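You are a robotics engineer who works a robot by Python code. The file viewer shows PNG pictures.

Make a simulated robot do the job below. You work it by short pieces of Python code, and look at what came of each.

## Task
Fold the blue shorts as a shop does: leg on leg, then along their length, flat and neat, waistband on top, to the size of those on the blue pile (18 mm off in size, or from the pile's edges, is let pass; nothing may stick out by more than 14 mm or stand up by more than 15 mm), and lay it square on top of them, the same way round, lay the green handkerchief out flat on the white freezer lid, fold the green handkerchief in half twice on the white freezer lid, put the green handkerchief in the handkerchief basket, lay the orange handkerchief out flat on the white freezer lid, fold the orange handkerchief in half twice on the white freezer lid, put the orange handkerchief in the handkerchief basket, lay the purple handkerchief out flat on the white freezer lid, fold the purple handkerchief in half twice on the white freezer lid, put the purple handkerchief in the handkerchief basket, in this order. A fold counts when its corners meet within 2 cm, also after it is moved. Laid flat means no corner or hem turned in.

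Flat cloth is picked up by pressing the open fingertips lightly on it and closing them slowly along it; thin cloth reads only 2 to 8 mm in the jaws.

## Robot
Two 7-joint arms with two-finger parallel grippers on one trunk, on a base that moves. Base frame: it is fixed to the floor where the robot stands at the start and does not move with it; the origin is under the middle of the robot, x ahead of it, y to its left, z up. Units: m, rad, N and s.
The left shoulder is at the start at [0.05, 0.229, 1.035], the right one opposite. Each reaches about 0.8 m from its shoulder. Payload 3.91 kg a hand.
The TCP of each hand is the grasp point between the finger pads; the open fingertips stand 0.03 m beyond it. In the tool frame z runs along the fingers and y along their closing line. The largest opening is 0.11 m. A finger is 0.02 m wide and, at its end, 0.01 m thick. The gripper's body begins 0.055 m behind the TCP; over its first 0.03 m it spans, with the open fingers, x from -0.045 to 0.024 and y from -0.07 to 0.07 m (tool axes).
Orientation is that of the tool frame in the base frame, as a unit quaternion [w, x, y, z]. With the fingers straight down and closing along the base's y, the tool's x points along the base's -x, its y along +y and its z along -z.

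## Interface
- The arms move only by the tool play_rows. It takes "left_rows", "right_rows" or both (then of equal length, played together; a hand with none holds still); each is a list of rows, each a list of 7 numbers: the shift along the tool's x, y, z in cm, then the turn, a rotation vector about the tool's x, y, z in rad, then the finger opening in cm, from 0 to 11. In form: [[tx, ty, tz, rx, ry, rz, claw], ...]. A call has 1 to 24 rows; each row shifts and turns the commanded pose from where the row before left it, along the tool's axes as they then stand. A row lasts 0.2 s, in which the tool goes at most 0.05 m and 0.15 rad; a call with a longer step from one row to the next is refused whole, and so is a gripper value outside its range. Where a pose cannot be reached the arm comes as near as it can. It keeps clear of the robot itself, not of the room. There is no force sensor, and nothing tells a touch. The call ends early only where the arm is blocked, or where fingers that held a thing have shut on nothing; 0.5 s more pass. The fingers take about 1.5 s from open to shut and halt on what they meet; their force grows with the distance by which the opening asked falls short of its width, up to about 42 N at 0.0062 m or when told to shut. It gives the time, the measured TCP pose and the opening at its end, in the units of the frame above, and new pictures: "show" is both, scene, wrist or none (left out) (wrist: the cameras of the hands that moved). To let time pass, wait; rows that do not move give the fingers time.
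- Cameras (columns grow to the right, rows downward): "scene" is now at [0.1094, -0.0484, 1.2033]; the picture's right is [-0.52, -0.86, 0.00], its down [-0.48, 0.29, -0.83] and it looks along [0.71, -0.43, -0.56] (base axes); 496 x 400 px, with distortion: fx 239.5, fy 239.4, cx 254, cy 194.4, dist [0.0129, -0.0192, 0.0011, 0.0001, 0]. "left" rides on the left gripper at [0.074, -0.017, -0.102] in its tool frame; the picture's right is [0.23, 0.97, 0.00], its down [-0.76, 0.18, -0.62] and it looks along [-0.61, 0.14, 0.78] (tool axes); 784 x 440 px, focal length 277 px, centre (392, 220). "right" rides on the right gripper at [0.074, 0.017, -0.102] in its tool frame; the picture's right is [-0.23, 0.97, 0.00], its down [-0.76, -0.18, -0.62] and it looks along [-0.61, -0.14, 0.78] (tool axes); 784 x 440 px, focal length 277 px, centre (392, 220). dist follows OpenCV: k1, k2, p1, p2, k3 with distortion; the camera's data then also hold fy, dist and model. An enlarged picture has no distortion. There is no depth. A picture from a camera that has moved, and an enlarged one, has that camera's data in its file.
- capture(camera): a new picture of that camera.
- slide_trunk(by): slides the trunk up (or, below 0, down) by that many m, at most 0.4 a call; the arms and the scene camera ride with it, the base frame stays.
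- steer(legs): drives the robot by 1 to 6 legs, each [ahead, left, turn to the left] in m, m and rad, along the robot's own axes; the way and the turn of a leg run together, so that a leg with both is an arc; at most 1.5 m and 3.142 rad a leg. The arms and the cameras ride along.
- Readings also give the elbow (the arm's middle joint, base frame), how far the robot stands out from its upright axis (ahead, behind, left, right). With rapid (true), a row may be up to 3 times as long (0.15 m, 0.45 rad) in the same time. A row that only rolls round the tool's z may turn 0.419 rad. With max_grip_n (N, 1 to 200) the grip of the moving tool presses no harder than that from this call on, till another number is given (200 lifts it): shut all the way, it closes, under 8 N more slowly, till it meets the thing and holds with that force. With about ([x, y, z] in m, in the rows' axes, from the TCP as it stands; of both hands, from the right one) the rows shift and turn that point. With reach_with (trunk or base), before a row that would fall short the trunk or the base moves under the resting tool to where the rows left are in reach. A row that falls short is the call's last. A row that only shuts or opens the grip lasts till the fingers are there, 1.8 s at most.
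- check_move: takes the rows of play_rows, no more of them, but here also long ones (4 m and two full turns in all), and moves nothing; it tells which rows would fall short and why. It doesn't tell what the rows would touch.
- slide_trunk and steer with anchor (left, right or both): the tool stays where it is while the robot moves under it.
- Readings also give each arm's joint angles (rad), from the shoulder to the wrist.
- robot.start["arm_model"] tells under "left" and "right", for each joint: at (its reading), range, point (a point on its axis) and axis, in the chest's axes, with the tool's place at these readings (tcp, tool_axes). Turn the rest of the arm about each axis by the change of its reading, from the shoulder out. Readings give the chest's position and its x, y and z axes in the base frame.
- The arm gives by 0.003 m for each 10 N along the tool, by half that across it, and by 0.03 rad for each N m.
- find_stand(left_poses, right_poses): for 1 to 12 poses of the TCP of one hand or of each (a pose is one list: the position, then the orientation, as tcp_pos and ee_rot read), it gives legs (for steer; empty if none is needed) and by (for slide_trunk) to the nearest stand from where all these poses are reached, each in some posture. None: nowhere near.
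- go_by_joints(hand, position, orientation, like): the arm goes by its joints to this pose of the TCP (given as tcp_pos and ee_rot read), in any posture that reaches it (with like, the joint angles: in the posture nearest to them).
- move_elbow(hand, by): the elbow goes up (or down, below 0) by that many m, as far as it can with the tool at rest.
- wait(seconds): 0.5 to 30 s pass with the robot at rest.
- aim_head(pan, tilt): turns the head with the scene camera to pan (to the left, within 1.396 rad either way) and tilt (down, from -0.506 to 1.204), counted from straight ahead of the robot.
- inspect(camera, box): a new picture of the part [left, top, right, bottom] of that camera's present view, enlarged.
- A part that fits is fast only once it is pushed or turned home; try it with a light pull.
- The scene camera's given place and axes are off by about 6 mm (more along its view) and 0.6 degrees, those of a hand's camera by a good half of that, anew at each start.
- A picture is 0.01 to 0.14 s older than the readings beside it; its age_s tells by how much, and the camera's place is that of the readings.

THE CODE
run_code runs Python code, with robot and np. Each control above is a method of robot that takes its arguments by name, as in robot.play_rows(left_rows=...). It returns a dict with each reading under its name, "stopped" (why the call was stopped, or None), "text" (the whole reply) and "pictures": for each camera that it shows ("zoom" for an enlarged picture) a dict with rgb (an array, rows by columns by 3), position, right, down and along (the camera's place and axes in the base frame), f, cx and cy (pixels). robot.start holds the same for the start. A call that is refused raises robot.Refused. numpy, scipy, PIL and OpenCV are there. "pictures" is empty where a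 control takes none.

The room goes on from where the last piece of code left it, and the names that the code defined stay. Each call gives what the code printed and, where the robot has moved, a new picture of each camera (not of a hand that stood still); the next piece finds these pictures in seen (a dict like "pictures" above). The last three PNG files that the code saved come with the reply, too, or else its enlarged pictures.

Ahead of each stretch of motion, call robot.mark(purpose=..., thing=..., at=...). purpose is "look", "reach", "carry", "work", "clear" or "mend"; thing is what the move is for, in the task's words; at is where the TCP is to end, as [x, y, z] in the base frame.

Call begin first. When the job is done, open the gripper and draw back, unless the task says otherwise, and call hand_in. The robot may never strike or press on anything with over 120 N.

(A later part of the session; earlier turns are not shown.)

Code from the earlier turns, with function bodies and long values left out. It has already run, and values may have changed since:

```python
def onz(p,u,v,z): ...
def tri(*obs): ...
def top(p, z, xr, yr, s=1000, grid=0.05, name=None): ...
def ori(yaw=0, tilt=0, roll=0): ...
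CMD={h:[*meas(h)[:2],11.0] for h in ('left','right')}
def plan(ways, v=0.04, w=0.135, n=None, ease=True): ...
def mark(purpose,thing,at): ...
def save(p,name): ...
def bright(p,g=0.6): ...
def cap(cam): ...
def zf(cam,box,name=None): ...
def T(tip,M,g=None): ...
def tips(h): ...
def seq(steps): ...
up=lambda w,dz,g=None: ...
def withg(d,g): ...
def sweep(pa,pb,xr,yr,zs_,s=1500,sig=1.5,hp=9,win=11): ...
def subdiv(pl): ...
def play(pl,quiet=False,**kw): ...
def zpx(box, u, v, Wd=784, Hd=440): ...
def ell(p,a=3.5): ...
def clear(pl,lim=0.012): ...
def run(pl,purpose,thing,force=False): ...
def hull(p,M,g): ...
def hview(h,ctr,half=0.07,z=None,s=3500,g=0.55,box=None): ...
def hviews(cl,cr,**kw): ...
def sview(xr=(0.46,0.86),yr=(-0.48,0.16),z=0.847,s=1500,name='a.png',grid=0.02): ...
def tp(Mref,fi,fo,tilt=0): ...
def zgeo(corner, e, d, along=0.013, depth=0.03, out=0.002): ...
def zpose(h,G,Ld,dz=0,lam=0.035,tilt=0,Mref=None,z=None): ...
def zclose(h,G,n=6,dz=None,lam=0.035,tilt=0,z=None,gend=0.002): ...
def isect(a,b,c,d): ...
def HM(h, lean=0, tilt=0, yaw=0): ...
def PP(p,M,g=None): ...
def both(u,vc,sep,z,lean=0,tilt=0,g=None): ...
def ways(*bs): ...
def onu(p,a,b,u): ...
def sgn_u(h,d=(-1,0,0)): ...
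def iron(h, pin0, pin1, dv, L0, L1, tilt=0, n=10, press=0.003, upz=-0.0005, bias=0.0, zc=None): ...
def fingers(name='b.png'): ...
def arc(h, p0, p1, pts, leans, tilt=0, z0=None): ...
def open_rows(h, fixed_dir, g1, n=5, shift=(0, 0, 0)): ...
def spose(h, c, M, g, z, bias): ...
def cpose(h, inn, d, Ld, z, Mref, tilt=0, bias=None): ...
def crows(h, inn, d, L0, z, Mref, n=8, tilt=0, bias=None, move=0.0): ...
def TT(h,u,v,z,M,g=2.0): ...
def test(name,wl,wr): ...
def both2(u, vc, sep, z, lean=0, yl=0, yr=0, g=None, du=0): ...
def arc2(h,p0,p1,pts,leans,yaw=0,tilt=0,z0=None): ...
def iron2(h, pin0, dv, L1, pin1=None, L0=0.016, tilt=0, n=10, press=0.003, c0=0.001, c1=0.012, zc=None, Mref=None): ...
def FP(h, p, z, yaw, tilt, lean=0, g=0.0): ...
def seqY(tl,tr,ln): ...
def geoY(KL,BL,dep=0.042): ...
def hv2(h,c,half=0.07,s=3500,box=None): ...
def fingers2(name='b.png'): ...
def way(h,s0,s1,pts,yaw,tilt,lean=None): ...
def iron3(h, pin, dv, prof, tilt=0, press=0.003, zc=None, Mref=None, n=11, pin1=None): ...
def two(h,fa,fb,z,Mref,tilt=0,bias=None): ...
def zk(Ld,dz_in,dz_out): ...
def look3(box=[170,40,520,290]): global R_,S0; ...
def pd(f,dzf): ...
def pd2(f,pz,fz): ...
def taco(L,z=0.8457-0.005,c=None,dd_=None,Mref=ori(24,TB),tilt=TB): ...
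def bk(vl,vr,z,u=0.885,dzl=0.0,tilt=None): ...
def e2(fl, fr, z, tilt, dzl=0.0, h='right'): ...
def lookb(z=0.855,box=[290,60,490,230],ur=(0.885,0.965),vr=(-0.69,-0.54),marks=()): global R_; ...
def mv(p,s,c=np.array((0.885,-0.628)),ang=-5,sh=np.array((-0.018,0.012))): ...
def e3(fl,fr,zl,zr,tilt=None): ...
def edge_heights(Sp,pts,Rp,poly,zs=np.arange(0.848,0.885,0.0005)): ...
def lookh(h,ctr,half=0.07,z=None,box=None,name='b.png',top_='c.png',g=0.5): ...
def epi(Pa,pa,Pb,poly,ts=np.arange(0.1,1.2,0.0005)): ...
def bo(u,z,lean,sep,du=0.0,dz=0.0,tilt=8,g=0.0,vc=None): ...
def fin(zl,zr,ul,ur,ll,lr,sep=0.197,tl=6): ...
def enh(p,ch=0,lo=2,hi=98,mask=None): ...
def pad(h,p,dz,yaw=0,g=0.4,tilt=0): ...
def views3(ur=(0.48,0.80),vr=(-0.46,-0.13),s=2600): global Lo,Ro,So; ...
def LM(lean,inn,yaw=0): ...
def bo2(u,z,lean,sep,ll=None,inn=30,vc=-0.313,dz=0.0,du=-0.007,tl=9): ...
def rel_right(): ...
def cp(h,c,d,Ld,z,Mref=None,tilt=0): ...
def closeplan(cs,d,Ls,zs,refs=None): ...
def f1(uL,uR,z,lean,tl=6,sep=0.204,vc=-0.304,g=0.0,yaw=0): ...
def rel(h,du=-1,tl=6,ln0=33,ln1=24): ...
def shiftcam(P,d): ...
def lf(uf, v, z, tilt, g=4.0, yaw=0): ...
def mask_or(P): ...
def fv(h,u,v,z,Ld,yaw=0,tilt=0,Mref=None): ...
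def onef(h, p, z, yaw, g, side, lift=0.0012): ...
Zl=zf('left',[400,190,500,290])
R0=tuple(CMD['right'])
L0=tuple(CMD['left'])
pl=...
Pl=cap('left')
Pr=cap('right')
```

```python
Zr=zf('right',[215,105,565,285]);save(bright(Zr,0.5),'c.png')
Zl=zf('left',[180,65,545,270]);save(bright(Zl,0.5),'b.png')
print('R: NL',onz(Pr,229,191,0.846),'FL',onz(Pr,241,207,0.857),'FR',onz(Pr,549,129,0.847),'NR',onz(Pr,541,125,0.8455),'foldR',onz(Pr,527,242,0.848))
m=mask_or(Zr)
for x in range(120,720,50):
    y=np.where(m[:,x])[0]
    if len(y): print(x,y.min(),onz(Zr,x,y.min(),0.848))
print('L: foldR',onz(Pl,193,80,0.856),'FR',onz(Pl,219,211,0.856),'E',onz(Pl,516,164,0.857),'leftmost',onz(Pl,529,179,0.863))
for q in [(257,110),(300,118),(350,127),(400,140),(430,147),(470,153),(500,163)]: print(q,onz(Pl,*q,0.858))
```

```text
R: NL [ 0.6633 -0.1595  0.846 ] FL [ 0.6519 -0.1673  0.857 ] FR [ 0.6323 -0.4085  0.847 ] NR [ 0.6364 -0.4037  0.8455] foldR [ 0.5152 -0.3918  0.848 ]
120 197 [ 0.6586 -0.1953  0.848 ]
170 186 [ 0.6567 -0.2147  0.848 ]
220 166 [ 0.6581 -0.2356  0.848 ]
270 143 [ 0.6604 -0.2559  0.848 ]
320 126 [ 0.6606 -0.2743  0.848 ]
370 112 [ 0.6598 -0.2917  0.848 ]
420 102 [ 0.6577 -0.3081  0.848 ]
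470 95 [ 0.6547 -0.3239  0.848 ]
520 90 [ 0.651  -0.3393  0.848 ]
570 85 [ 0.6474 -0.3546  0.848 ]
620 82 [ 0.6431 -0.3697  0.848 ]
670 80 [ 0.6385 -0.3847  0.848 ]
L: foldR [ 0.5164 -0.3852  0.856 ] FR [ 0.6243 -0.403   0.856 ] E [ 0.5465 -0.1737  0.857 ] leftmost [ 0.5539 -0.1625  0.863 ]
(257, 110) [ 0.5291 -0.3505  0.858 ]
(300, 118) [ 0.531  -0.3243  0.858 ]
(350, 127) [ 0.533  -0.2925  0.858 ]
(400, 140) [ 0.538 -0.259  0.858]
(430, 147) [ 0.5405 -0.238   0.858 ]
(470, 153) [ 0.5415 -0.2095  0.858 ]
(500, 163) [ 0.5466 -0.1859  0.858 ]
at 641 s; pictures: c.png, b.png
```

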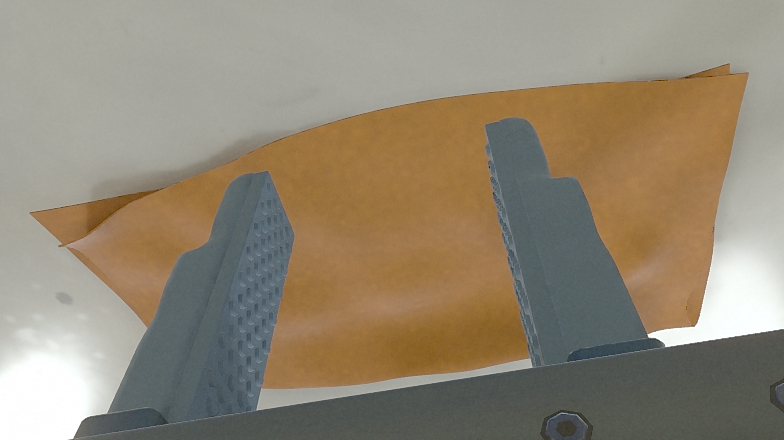

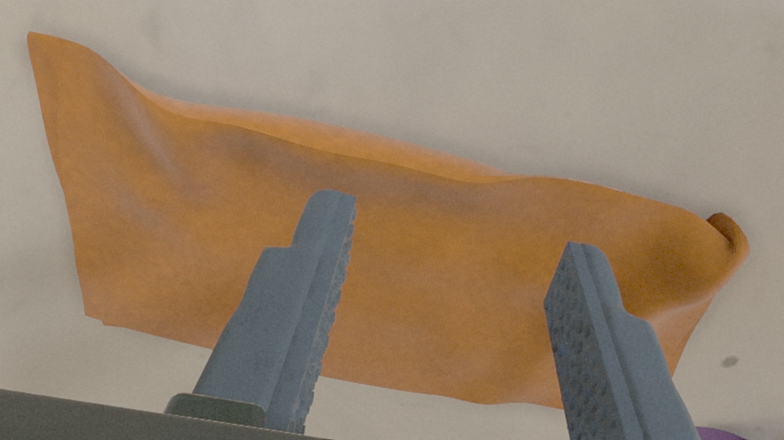

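```python
yw2=-6.4;d2=np.array([-np.sin(np.radians(yw2)),np.cos(np.radians(yw2))]);cs={'right':np.array([0.641,-0.2872]),'left':np.array([0.5465,-0.2715])}
refs={'right':ori(0,0),'left':ori(180,0)}
def cp2(h,L,z,tl):
    for s in (tl,-tl):
        q=cp(h,cs[h],d2,L,z,refs[h],s)
        if (q[1][0,2]<0)==(h=='right'): return q
for tl in (3,5,7):
    q={'right':[cp2('right',0.058,0.843,tl)],'left':[cp2('left',0.058,0.851,tl)]};print(tl,clear(q),q['right'][0][1][:,2],q['left'][0][1][:,2],q['right'][0][0],q['left'][0][0])
```

```text
3 {'hands': 0.006} [-0.051   0.0148 -0.9986] [ 0.052  -0.0058 -0.9986] [ 0.6425 -0.2876  0.8734] [ 0.5449 -0.2713  0.8814]
5 {'hands': 0.011} [-0.0856  0.0187 -0.9962] [ 0.0866 -0.0097 -0.9962] [ 0.6436 -0.2878  0.8737] [ 0.5439 -0.2712  0.8817]
7 {'hands': 0.017} [-0.1201  0.0225 -0.9925] [ 0.1211 -0.0136 -0.9925] [ 0.6446 -0.2879  0.8739] [ 0.5429 -0.2711  0.8819]
at 641 s; pictures: none, as the robot has not moved
```

```python
TL=4;Ld=0.058;zr_,zl_=0.8425,0.8510
wr=cp2('right',Ld,zr_,TL);wl=cp2('left',Ld,zl_,TL)
pl=seq([({'right':[up(wr,0.03),up(wr,0.012)],'left':[up(wl,0.04),up(wl,0.026)]},dict(v=0.025)),
        ({'right':[up(wr,0.006),up(wr,0.002),wr,wr,wr,wr],'left':[up(wl,z) for z in (0.021,0.016,0.011,0.007,0.003,0)]},dict(raw=True))])
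run(pl,'reach','orange handkerchief')
print(tips('left'),tips('right'))
Pl=cap('left');save(bright(Pl,0.55),'b.png');Pr=cap('right');save(bright(Pr,0.55),'c.png')
So=sview(xr=(0.48,0.72),yr=(-0.44,-0.12),s=2800)
```

```text
ok 9 {'hands': 0.008}
right pos [ 0.6435 -0.2892  0.8755] err mm [ 0.5 -1.5  2.4] rot err 0.003 gap 0.0473 q [1.025, 0.255, -1.292, 1.367, -2.047, 1.599, 1.143] elb [ 0.4873 -0.5404  1.0741]
left pos [ 0.5427 -0.2701  0.8838] err mm [-1.7  1.2  2.2] rot err 0.006 gap 0.0481 q [1.552, 0.122, -2.054, 1.754, -1.766, 1.101, -1.553] elb [ 0.5359 -0.0025  1.212 ]
base [ 0.1739 -0.255 ] -0.002 chest z 1.2272 out [0.58, 0.3, 0.31, 0.36] t 643.3
(array([ 0.5415, -0.2991,  0.8538]), array([ 0.5482, -0.2413,  0.854 ])) (array([ 0.6448, -0.2603,  0.8458]), array([ 0.6384, -0.3172,  0.8454]))
at 643 s; pictures: scene, right, left, b.png, c.png, a.png
```

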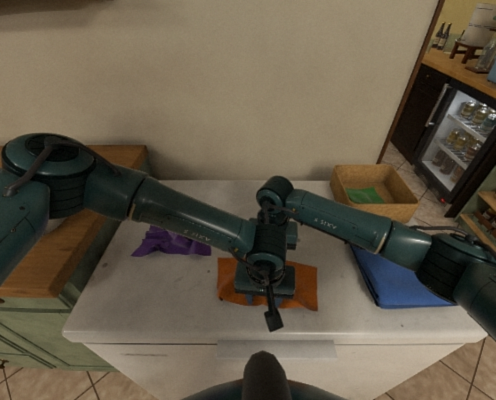

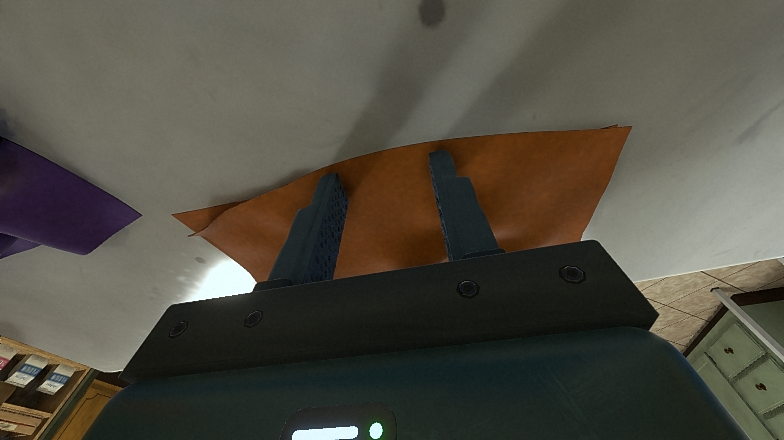

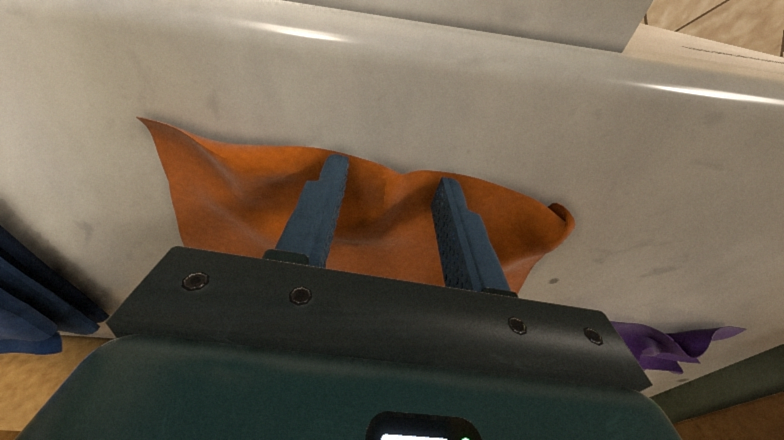

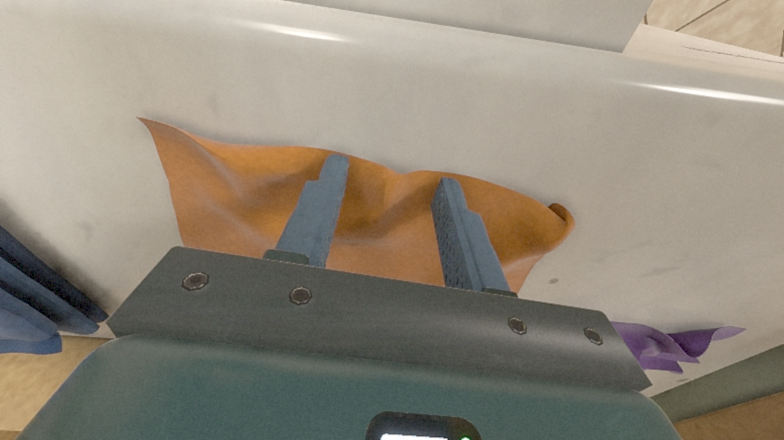

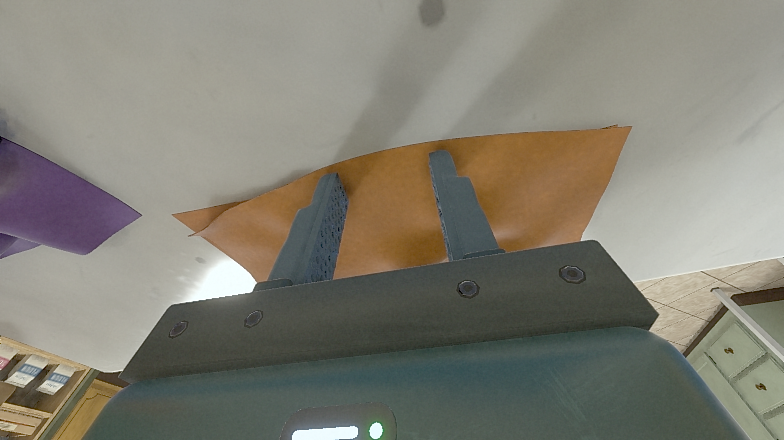

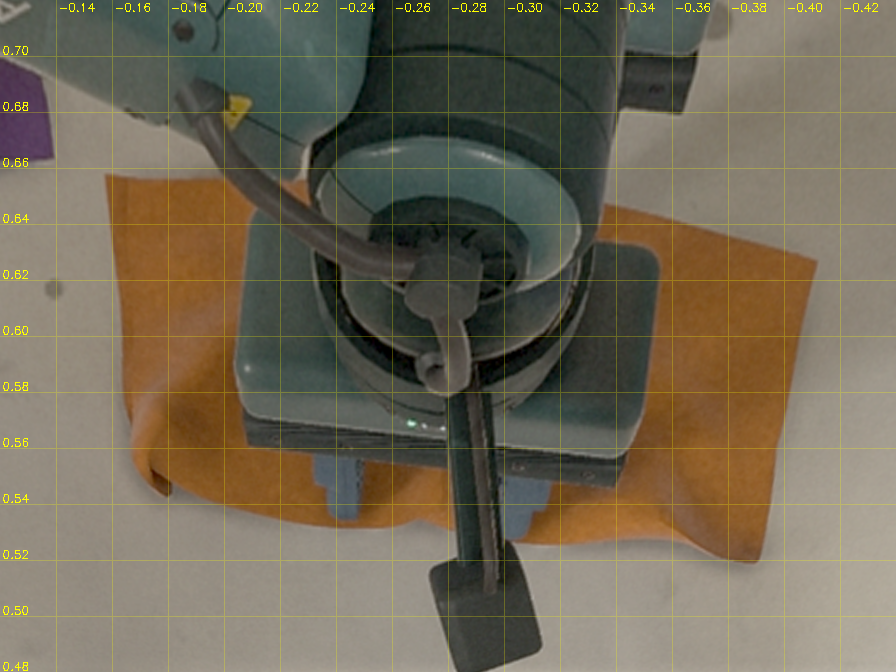

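```python
zs={'right':0.8408,'left':0.8483}
def closeplan2(Ls):
    return {h:[(lambda q:(q[0],q[1],max(0,(L-0.01)*100)))(cp2(h,max(L,0.012),zs[h],TL)) for L in Ls] for h in cs}
mark('reach','orange handkerchief',CMD['right'][0])
play(closeplan2([0.058,0.054,0.049,0.044,0.039,0.034]));fingers2()
Pl=cap('left');Pr=cap('right')
```

```text
right pos [ 0.6434 -0.2889  0.8752] err mm [ 0.4 -1.2  3.8] rot err 0.01 gap 0.0229 q [1.025, 0.255, -1.293, 1.368, -2.053, 1.597, 1.147] elb [ 0.4875 -0.5404  1.0731]
left pos [ 0.543  -0.2705  0.8836] err mm [-1.5  0.8  4.7] rot err 0.003 gap 0.0229 q [1.55, 0.122, -2.054, 1.751, -1.766, 1.1, -1.555] elb [ 0.5359 -0.0025  1.212 ]
base [ 0.1739 -0.255 ] -0.002 chest z 1.2273 out [0.58, 0.3, 0.31, 0.36] t 645.4
at 645 s; pictures: scene, right, left, b.png
```

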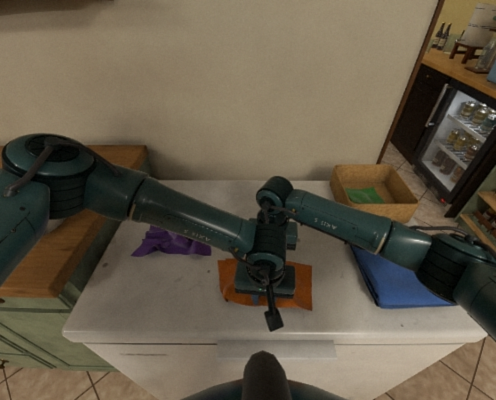

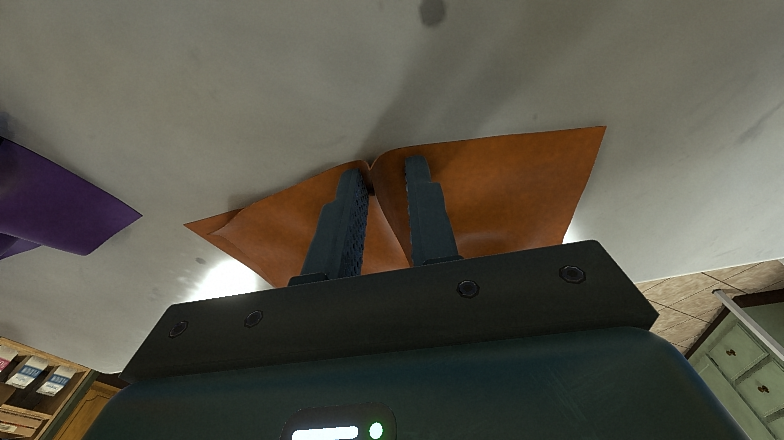

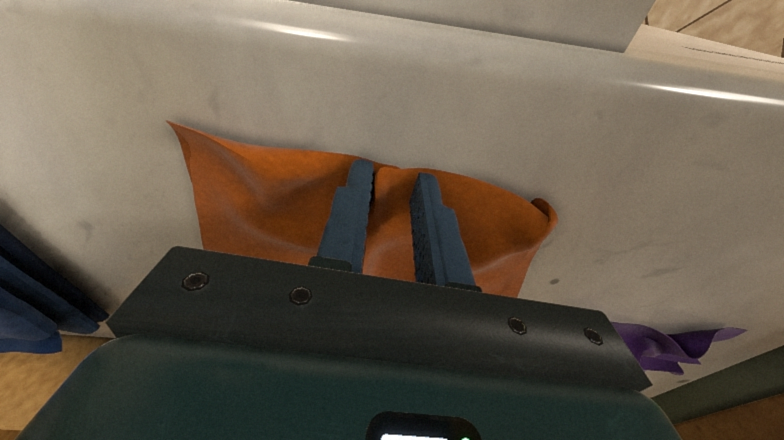

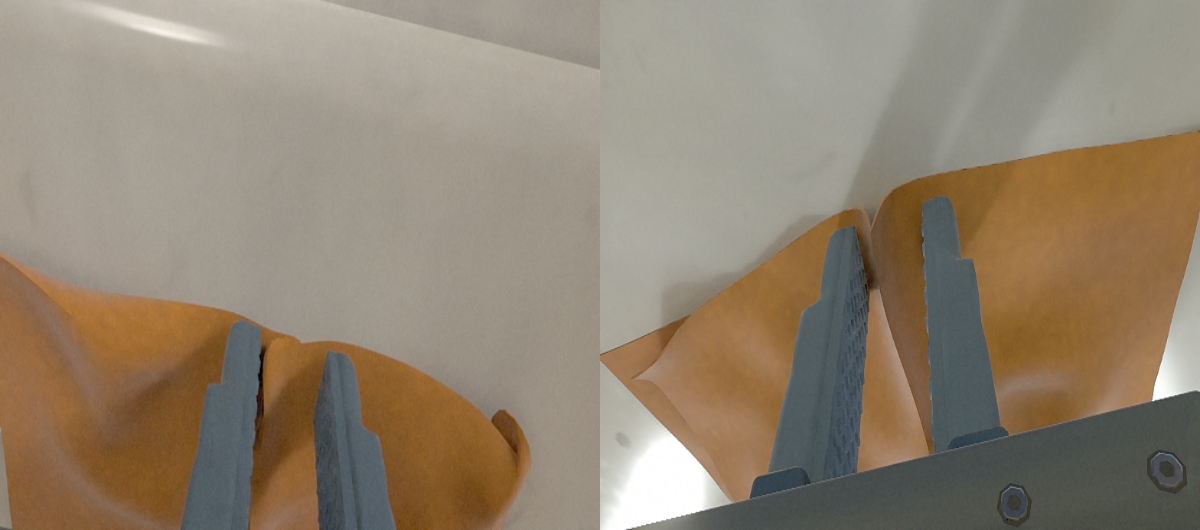

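```python
print('NL',onz(Pr,172,214,0.8455),onz(Pr,183,224,0.8455),'FR',onz(Pr,631,126,0.847),onz(Pr,606,126,0.847))
print('foldR',onz(Pl,137,117,0.858),onz(Pl,166,121,0.858),'left',onz(Pl,575,223,0.862),onz(Pl,558,217,0.862))
Zr=zf('right',[320,135,450,280]);save(bright(Zr,0.45),'c.png')
Zl=zf('left',[330,140,460,280]);save(bright(Zl,0.45),'b.png')
Zs=zf('scene',[240,285,300,320]);save(bright(Zs,0.5),'a.png')
```

```text
NL [ 0.6623 -0.159   0.8455] [ 0.6538 -0.1585  0.8455] FR [ 0.6315 -0.407   0.847 ] [ 0.6355 -0.3959  0.847 ]
foldR [ 0.5205 -0.3856  0.858 ] [ 0.5208 -0.3735  0.858 ] left [ 0.5534 -0.1638  0.862 ] [ 0.5503 -0.1755  0.862 ]
at 645 s; pictures: c.png, b.png, a.png
```

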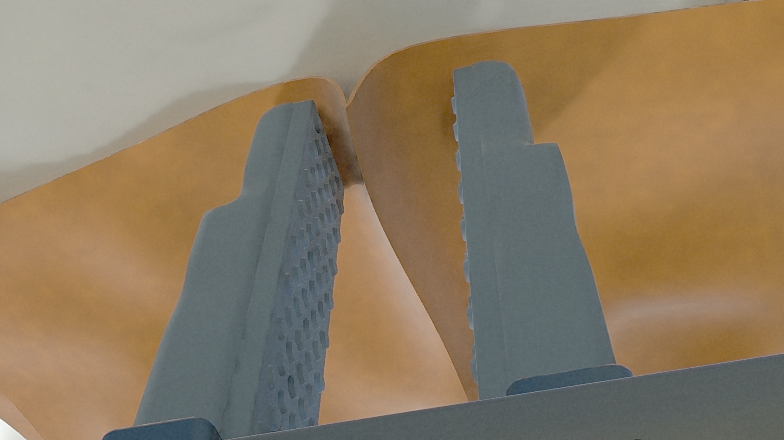

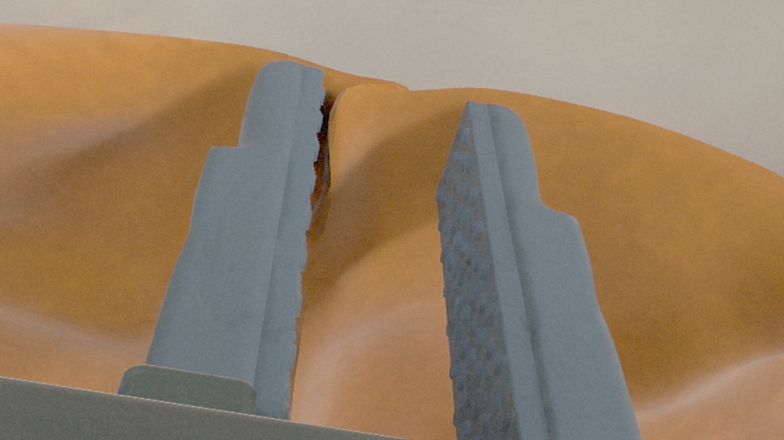

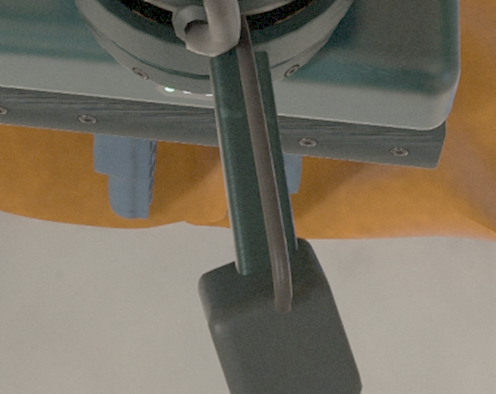

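```python
Zr2=zf('right',[170,160,370,290]);save(bright(Zr2,0.45),'c.png')
So=sview(xr=(0.48,0.72),yr=(-0.44,-0.12),s=2800)
print(tips('right'),tips('left'))
```

```text
(array([ 0.6435, -0.2722,  0.8453]), array([ 0.6398, -0.3049,  0.8452])) (array([ 0.5432, -0.287 ,  0.8536]), array([ 0.547 , -0.2543,  0.8537]))
at 645 s; pictures: c.png, a.png
```

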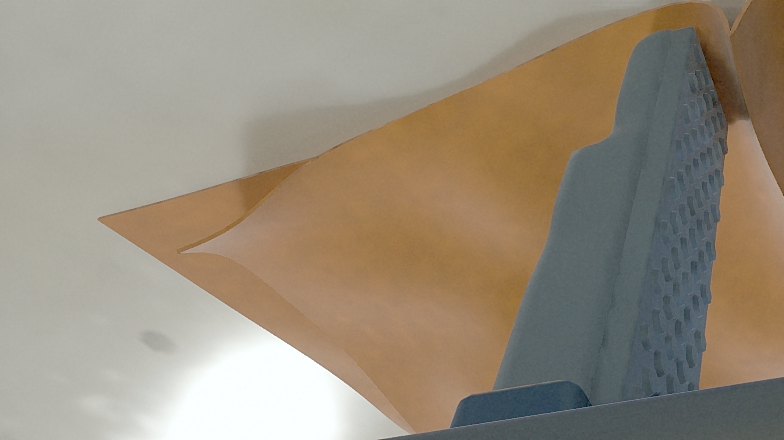

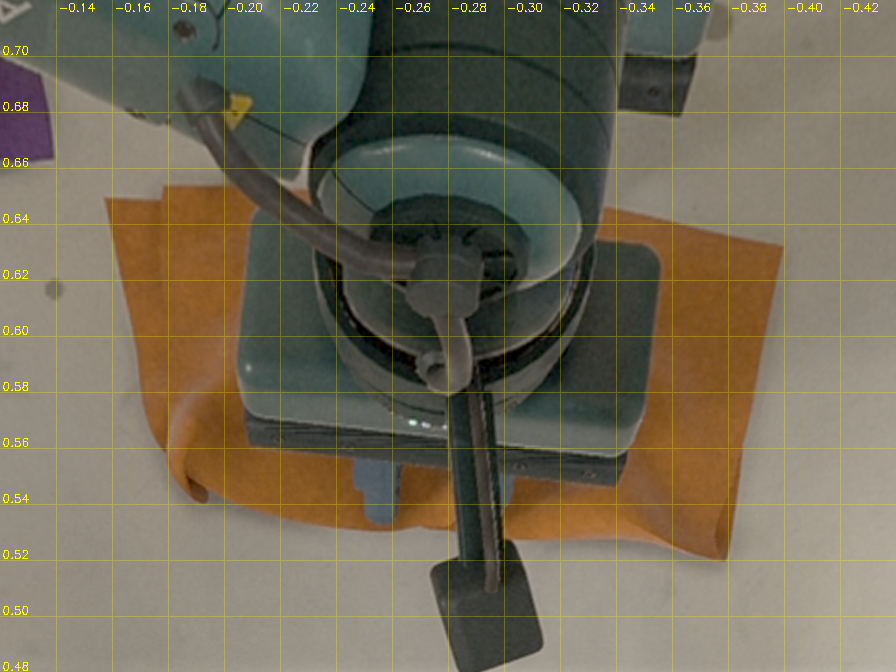

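```python
mark('mend','orange handkerchief',CMD['right'][0])
pl=closeplan2([0.039,0.044,0.049,0.054,0.058])
play(pl)
Pr=cap('right');Zr2=zf('right',[150,100,650,290]);save(bright(Zr2,0.45),'c.png')
So=sview(xr=(0.48,0.72),yr=(-0.44,-0.12),s=2800)
```

```text
right pos [ 0.6435 -0.2879  0.8758] err mm [ 0.5 -0.2  4.4] rot err 0.01 gap 0.0473 q [1.023, 0.255, -1.293, 1.37, -2.051, 1.593, 1.141] elb [ 0.4875 -0.5404  1.0731]
left pos [ 0.5429 -0.271   0.8838] err mm [-1.5  0.3  4.9] rot err 0.002 gap 0.0473 q [1.55, 0.122, -2.053, 1.751, -1.766, 1.1, -1.555] elb [ 0.5358 -0.0025  1.2109]
base [ 0.1739 -0.255 ] -0.002 chest z 1.2273 out [0.58, 0.3, 0.31, 0.36] t 647.4
at 647 s; pictures: scene, right, left, c.png, a.png
```

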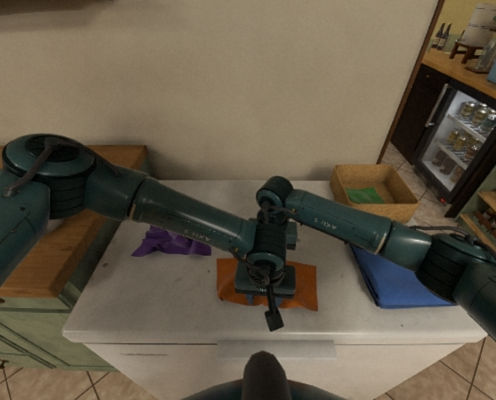

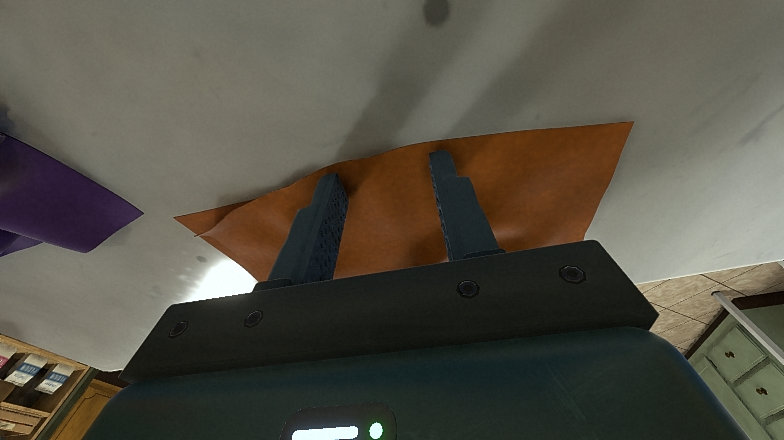

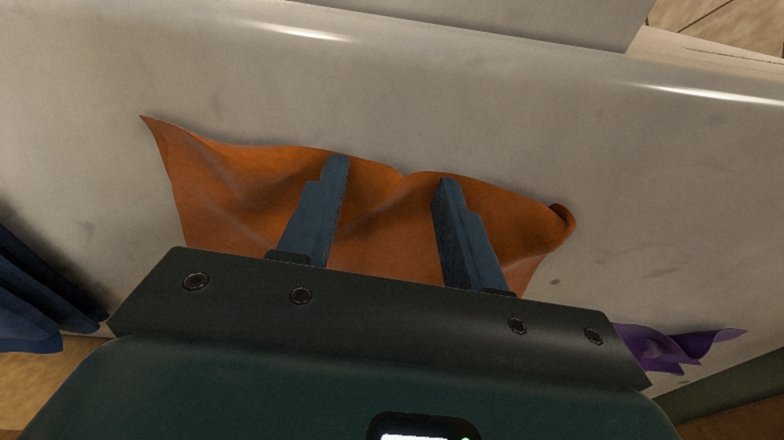

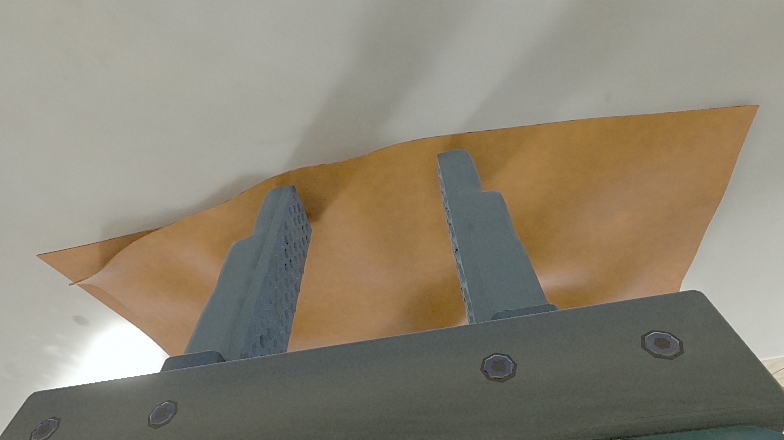

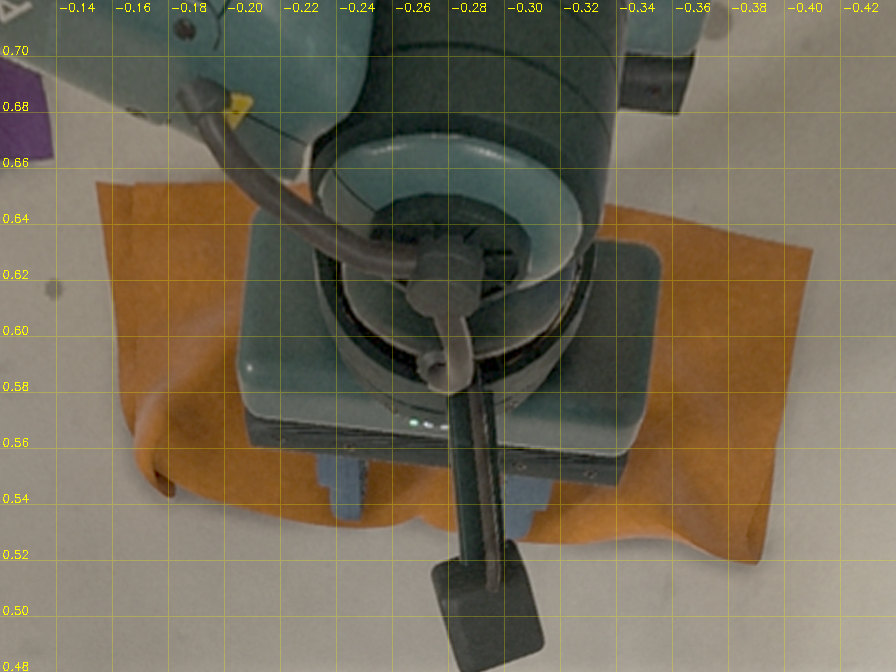

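```python
R0=tuple(CMD['right'])
pl=plan({'right':[(R0[0]+np.array([*(d2*0.011),0.0005])+np.array([-0.002,0,0]),R0[1],R0[2])]},v=0.003)
print(clear(pl));run(pl,'mend','orange handkerchief')
Pr=cap('right');Zr2=zf('right',[150,100,650,290]);save(bright(Zr2,0.45),'c.png')
So=sview(xr=(0.48,0.72),yr=(-0.44,-0.12),s=2800)
```

```text
{'hands': 0.006}
ok 4 {'hands': 0.006}
right pos [ 0.6428 -0.2785  0.8754] err mm [ 0.5 -1.8  3.5] rot err 0.01 gap 0.0476 q [1.028, 0.225, -1.299, 1.347, -2.056, 1.597, 1.154] elb [ 0.4894 -0.5315  1.0738]
base [ 0.1739 -0.255 ] -0.002 chest z 1.2273 out [0.58, 0.3, 0.31, 0.35] t 648.6
at 649 s; pictures: scene, right, c.png, a.png
```

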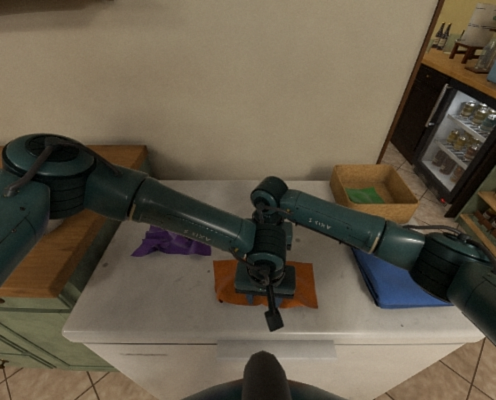

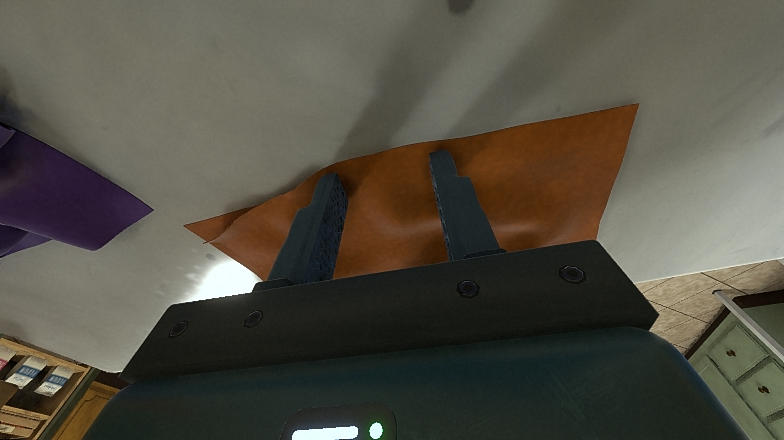

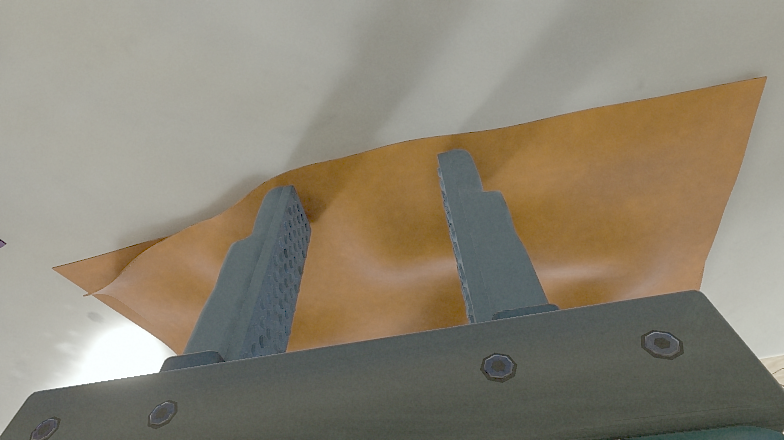

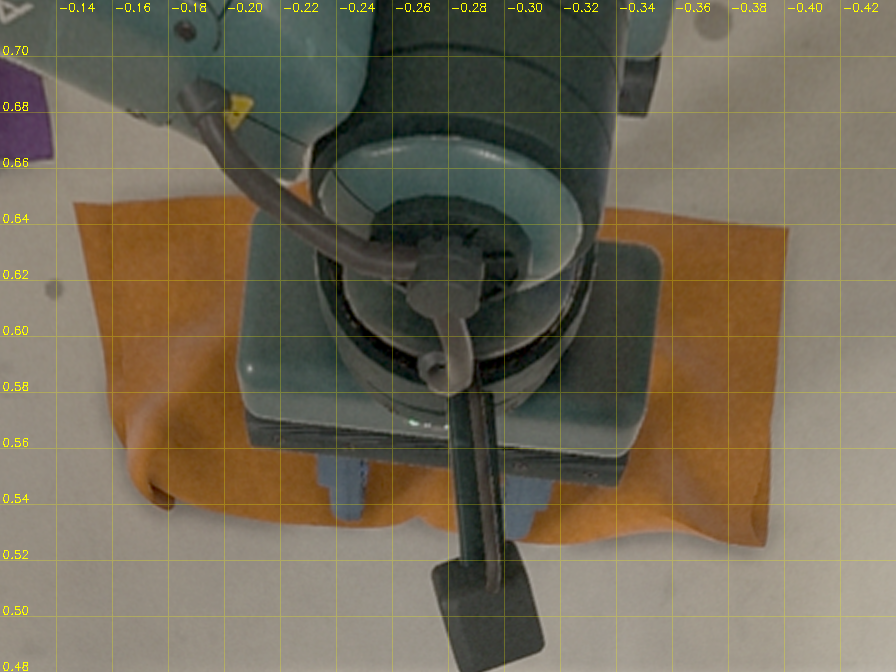

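```python
L0=tuple(CMD['left']);R0=tuple(CMD['right'])
pinR=(0.566,-0.362)
st=[({'left':[up(L0,0.008),up(L0,0.02)],'right':[up(R0,0.008),up(R0,0.02)]},dict(raw=True)),
    ({'left':[T((0.54,-0.215,0.895),ori(-172,0),4.0),T((0.58,-0.165,0.897),ori(-128,8),3.0),T((0.638,-0.155,0.893),HM('left',0,14,5),2.6)],
      'right':[T((0.645,-0.315,0.895),ori(-3,-2),3.0),T((0.61,-0.365,0.895),ori(0,0),1.0),T((*pinR,0.885),ori(0,0),0.4)]},dict(v=0.035))]
pl=seq(st);run(pl,'mend','orange handkerchief')
Zl=zf('left',[300,70,540,250]);save(bright(Zl,0.5),'b.png')
So=sview(xr=(0.48,0.72),yr=(-0.44,-0.12),s=2800)
Pr=cap('right');save(bright(Pr,0.55),'c.png')
```

```text
ok 16 {'hands': 0.006}
right pos [ 0.566  -0.3631  0.916 ] err mm [-0.  -1.1  1. ] rot err 0.006 gap 0.0046 q [0.986, 0.597, -1.274, 1.936, -2.039, 1.686, 1.232] elb [ 0.45   -0.6394  1.0811]
left pos [ 0.6377 -0.1557  0.9255] err mm [-0.4  0.7  1.2] rot err 0.005 gap 0.0258 q [1.595, 0.579, -1.963, 1.702, -1.499, 0.97, -0.405] elb [0.4962 0.1321 1.2219]
base [ 0.1739 -0.255 ] -0.002 chest z 1.2231 out [0.52, 0.3, 0.45, 0.45] t 652.4
at 652 s; pictures: scene, right, left, b.png, a.png, c.png
```

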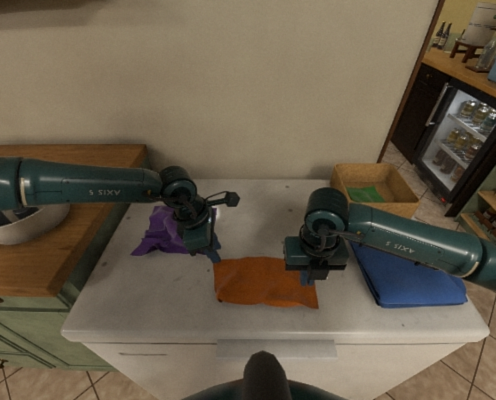

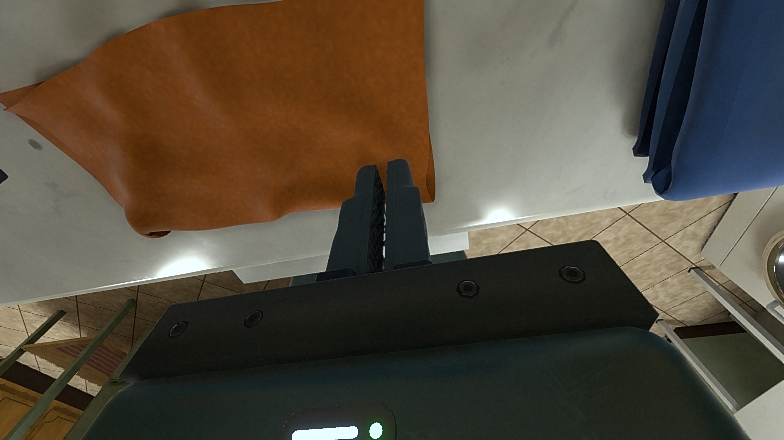

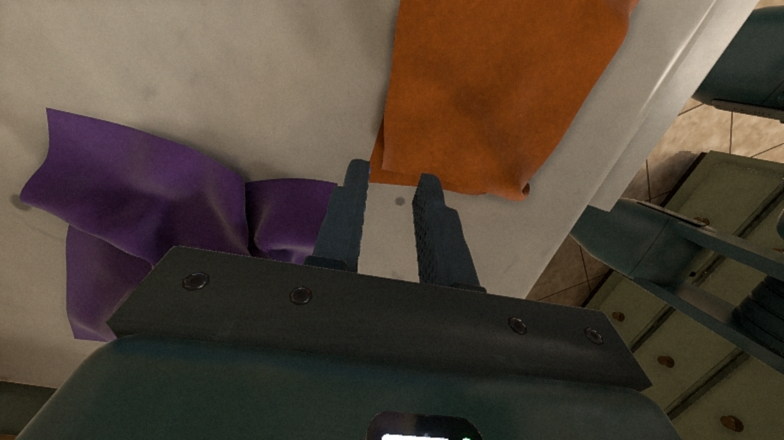

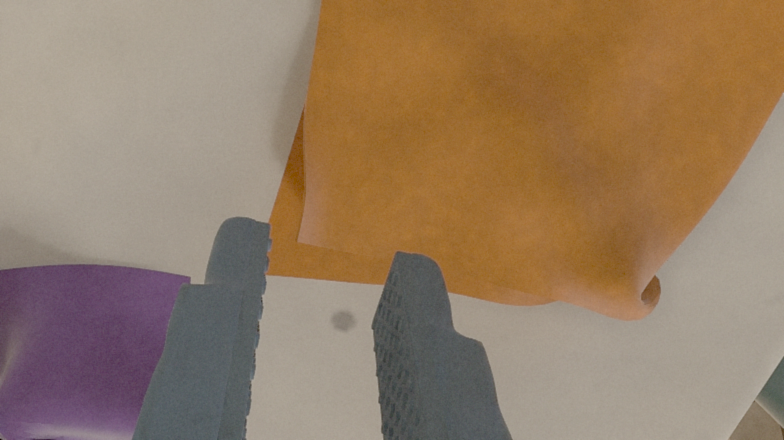

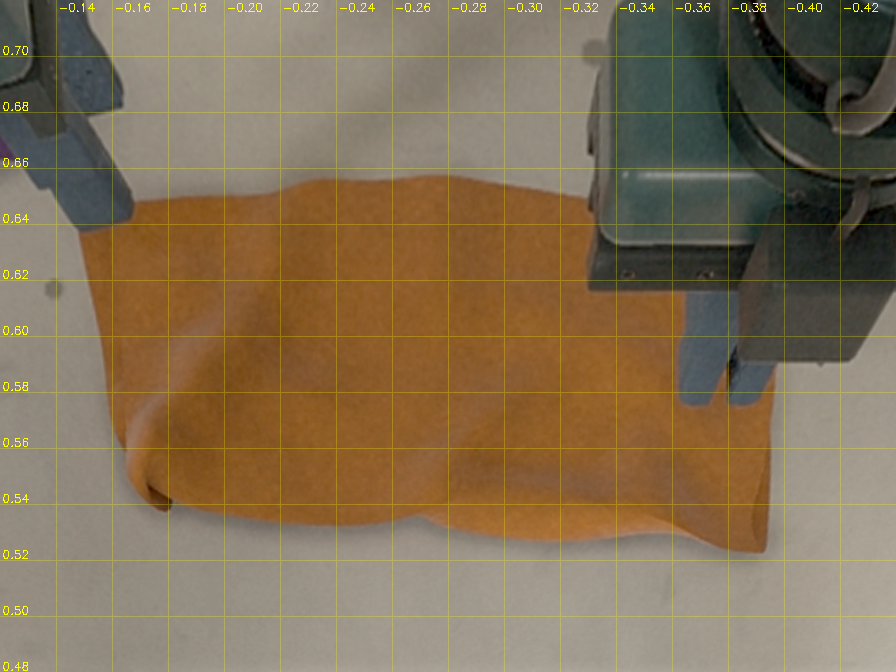

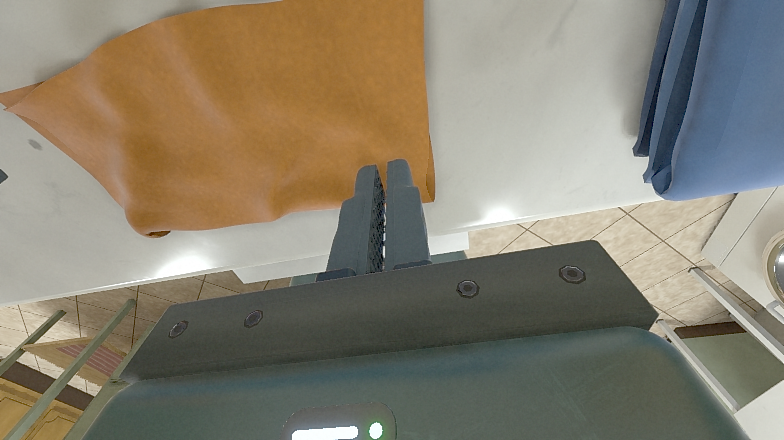

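```python
Zr=zf('right',[0,40,120,140]);save(bright(Zr,0.5),'c.png')
Zl2=zf('left',[355,110,430,195]);save(bright(Zl2,0.5),'b.png')
Pl=cap('left')
print('NL',onz(Zl,262,275,0.8545),'FL',tri((Zl,298,242),(shiftcam(Pr,[0,0.004,0.009]),4,110)))
for q in [(298,242),(304,200),(303,150),(305,100),(315,40)]: print(q,onz(Zl,*q,0.865),onz(Zl,*q,0.859))
```

```text
NL [ 0.6483 -0.1459  0.8545] FL (array([ 0.6421, -0.1617,  0.8699]), [0.0006, 0.0006])
(298, 242) [ 0.6422 -0.1606  0.865 ] [ 0.6417 -0.1591  0.859 ]
(304, 200) [ 0.6439 -0.1715  0.865 ] [ 0.6434 -0.1704  0.859 ]
(303, 150) [ 0.6478 -0.1833  0.865 ] [ 0.6474 -0.1825  0.859 ]
(305, 100) [ 0.6507 -0.1945  0.865 ] [ 0.6504 -0.1942  0.859 ]
(315, 40) [ 0.6523 -0.2077  0.865 ] [ 0.6521 -0.2078  0.859 ]
at 652 s; pictures: c.png, b.png
```

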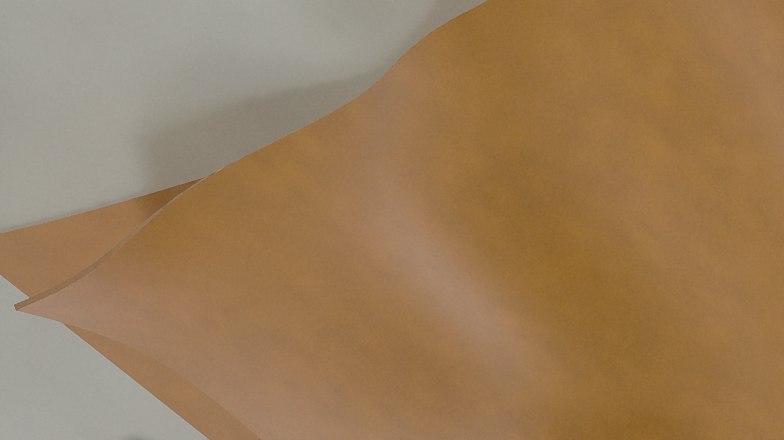

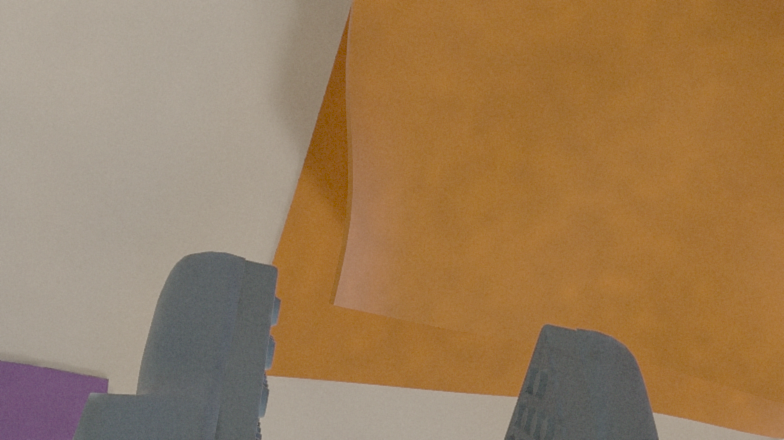

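```python
Mf=HM('left',-20,0,11);yv=Mf[:,1]*np.sign(Mf[0,1])   # toward the far finger
hd=np.array([np.cos(np.radians(11)),np.sin(np.radians(11)),0]);cF=np.array([0.6378,-0.1692,0.8583])
def fl(s,g,dz=0):  # far pad shifted outward by s, gap g
    return PP(cF+hd*s-yv*g/200+np.array([0,0,dz]),Mf,g)
wp=T((*pinR,0.8436),ori(0,0),0.4)
pl=seq([({'left':[fl(0.014,2.3,0.018),fl(0.013,2.2,0.005)],'right':[up(wp,0.03),up(wp,0.022)]},dict(v=0.02,w=0.12)),({'left':[fl(0.0125,2.2,0.001),fl(0.012,2.2)],'right':[up(wp,0.005),wp]},dict(raw=True))])
run(pl,'mend','orange handkerchief')
Zl=zf('left',[330,110,470,230]);save(bright(Zl,0.5),'b.png')
Pr=cap('right');save(bright(Pr,0.55),'c.png')
Zs=zf('scene',[195,235,255,290]);save(bright(Zs,0.5),'a.png')
```

```text
ok 7 {'hands': 0.056}
right pos [ 0.5662 -0.3625  0.8761] err mm [ 0.2 -0.5  2.5] rot err 0.01 gap 0.0038 q [0.929, 0.588, -1.319, 1.874, -2.115, 1.606, 1.199] elb [ 0.4426 -0.6357  1.066 ]
left pos [ 0.648  -0.1652  0.8913] err mm [-1.5  1.7  1. ] rot err 0.006 gap 0.0229 q [1.475, 0.298, -1.943, 1.196, -1.194, 1.346, -0.578] elb [0.5256 0.0512 1.1871]
base [ 0.1739 -0.255 ] -0.002 chest z 1.2231 out [0.59, 0.3, 0.38, 0.45] t 654.7
at 655 s; pictures: scene, right, left, b.png, c.png, a.png
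```

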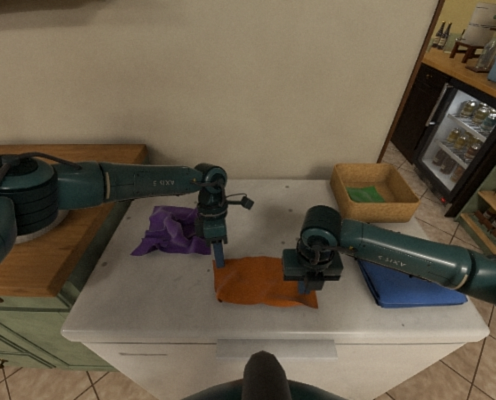

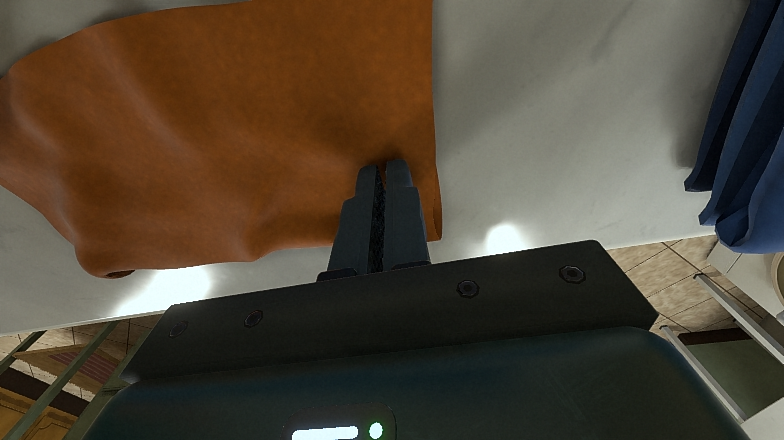

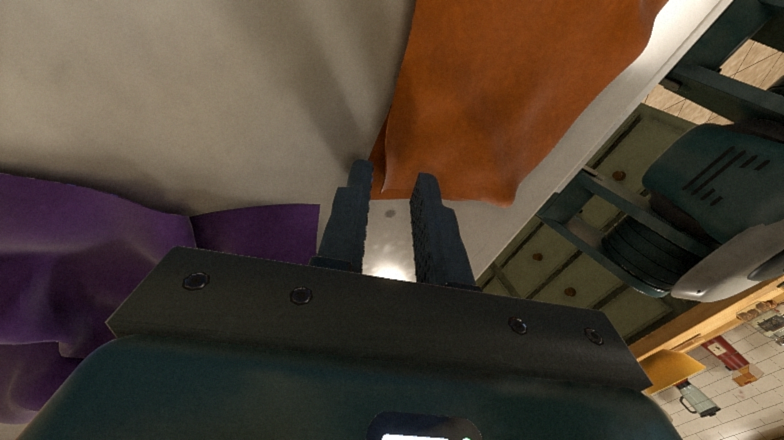

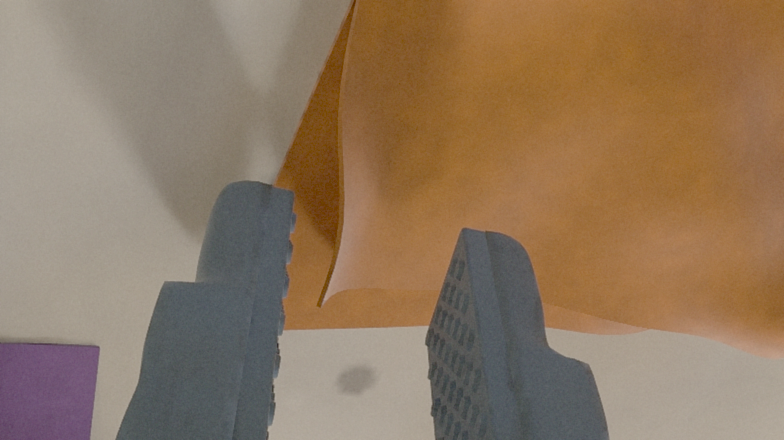

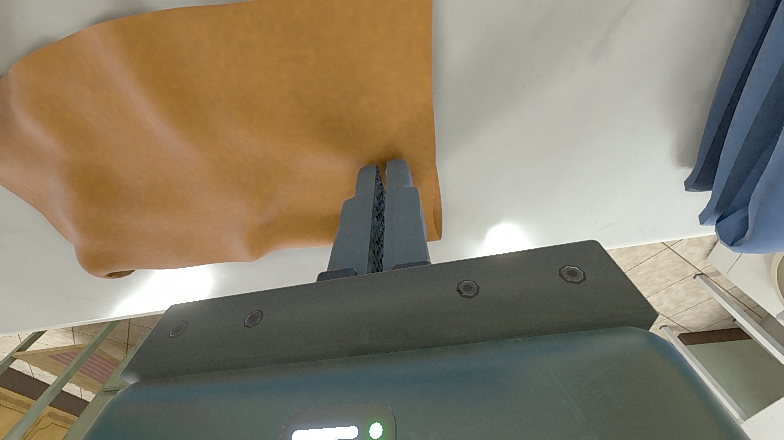

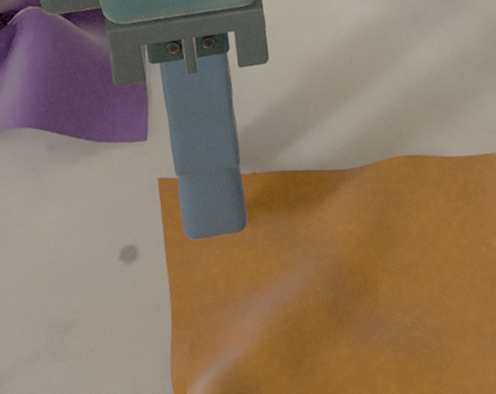

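```python
mark('mend','orange handkerchief',CMD['left'][0])
play({'left':[fl(0.008,1.7),fl(0.004,1.3),fl(0.001,0.7),fl(0.0005,0.0),fl(0.0005,0.0)]})
Zl=zf('left',[330,110,470,230]);save(bright(Zl,0.5),'b.png')
```

```text
left pos [ 0.6471 -0.1666  0.8888] err mm [-1.3  0.6  2.3] rot err 0.005 gap 0.0014 q [1.468, 0.297, -1.943, 1.194, -1.196, 1.342, -0.578] elb [0.526  0.0502 1.185 ]
base [ 0.1739 -0.255 ] -0.002 chest z 1.2231 out [0.59, 0.3, 0.38, 0.45] t 655.7
at 656 s; pictures: scene, left, b.png
```

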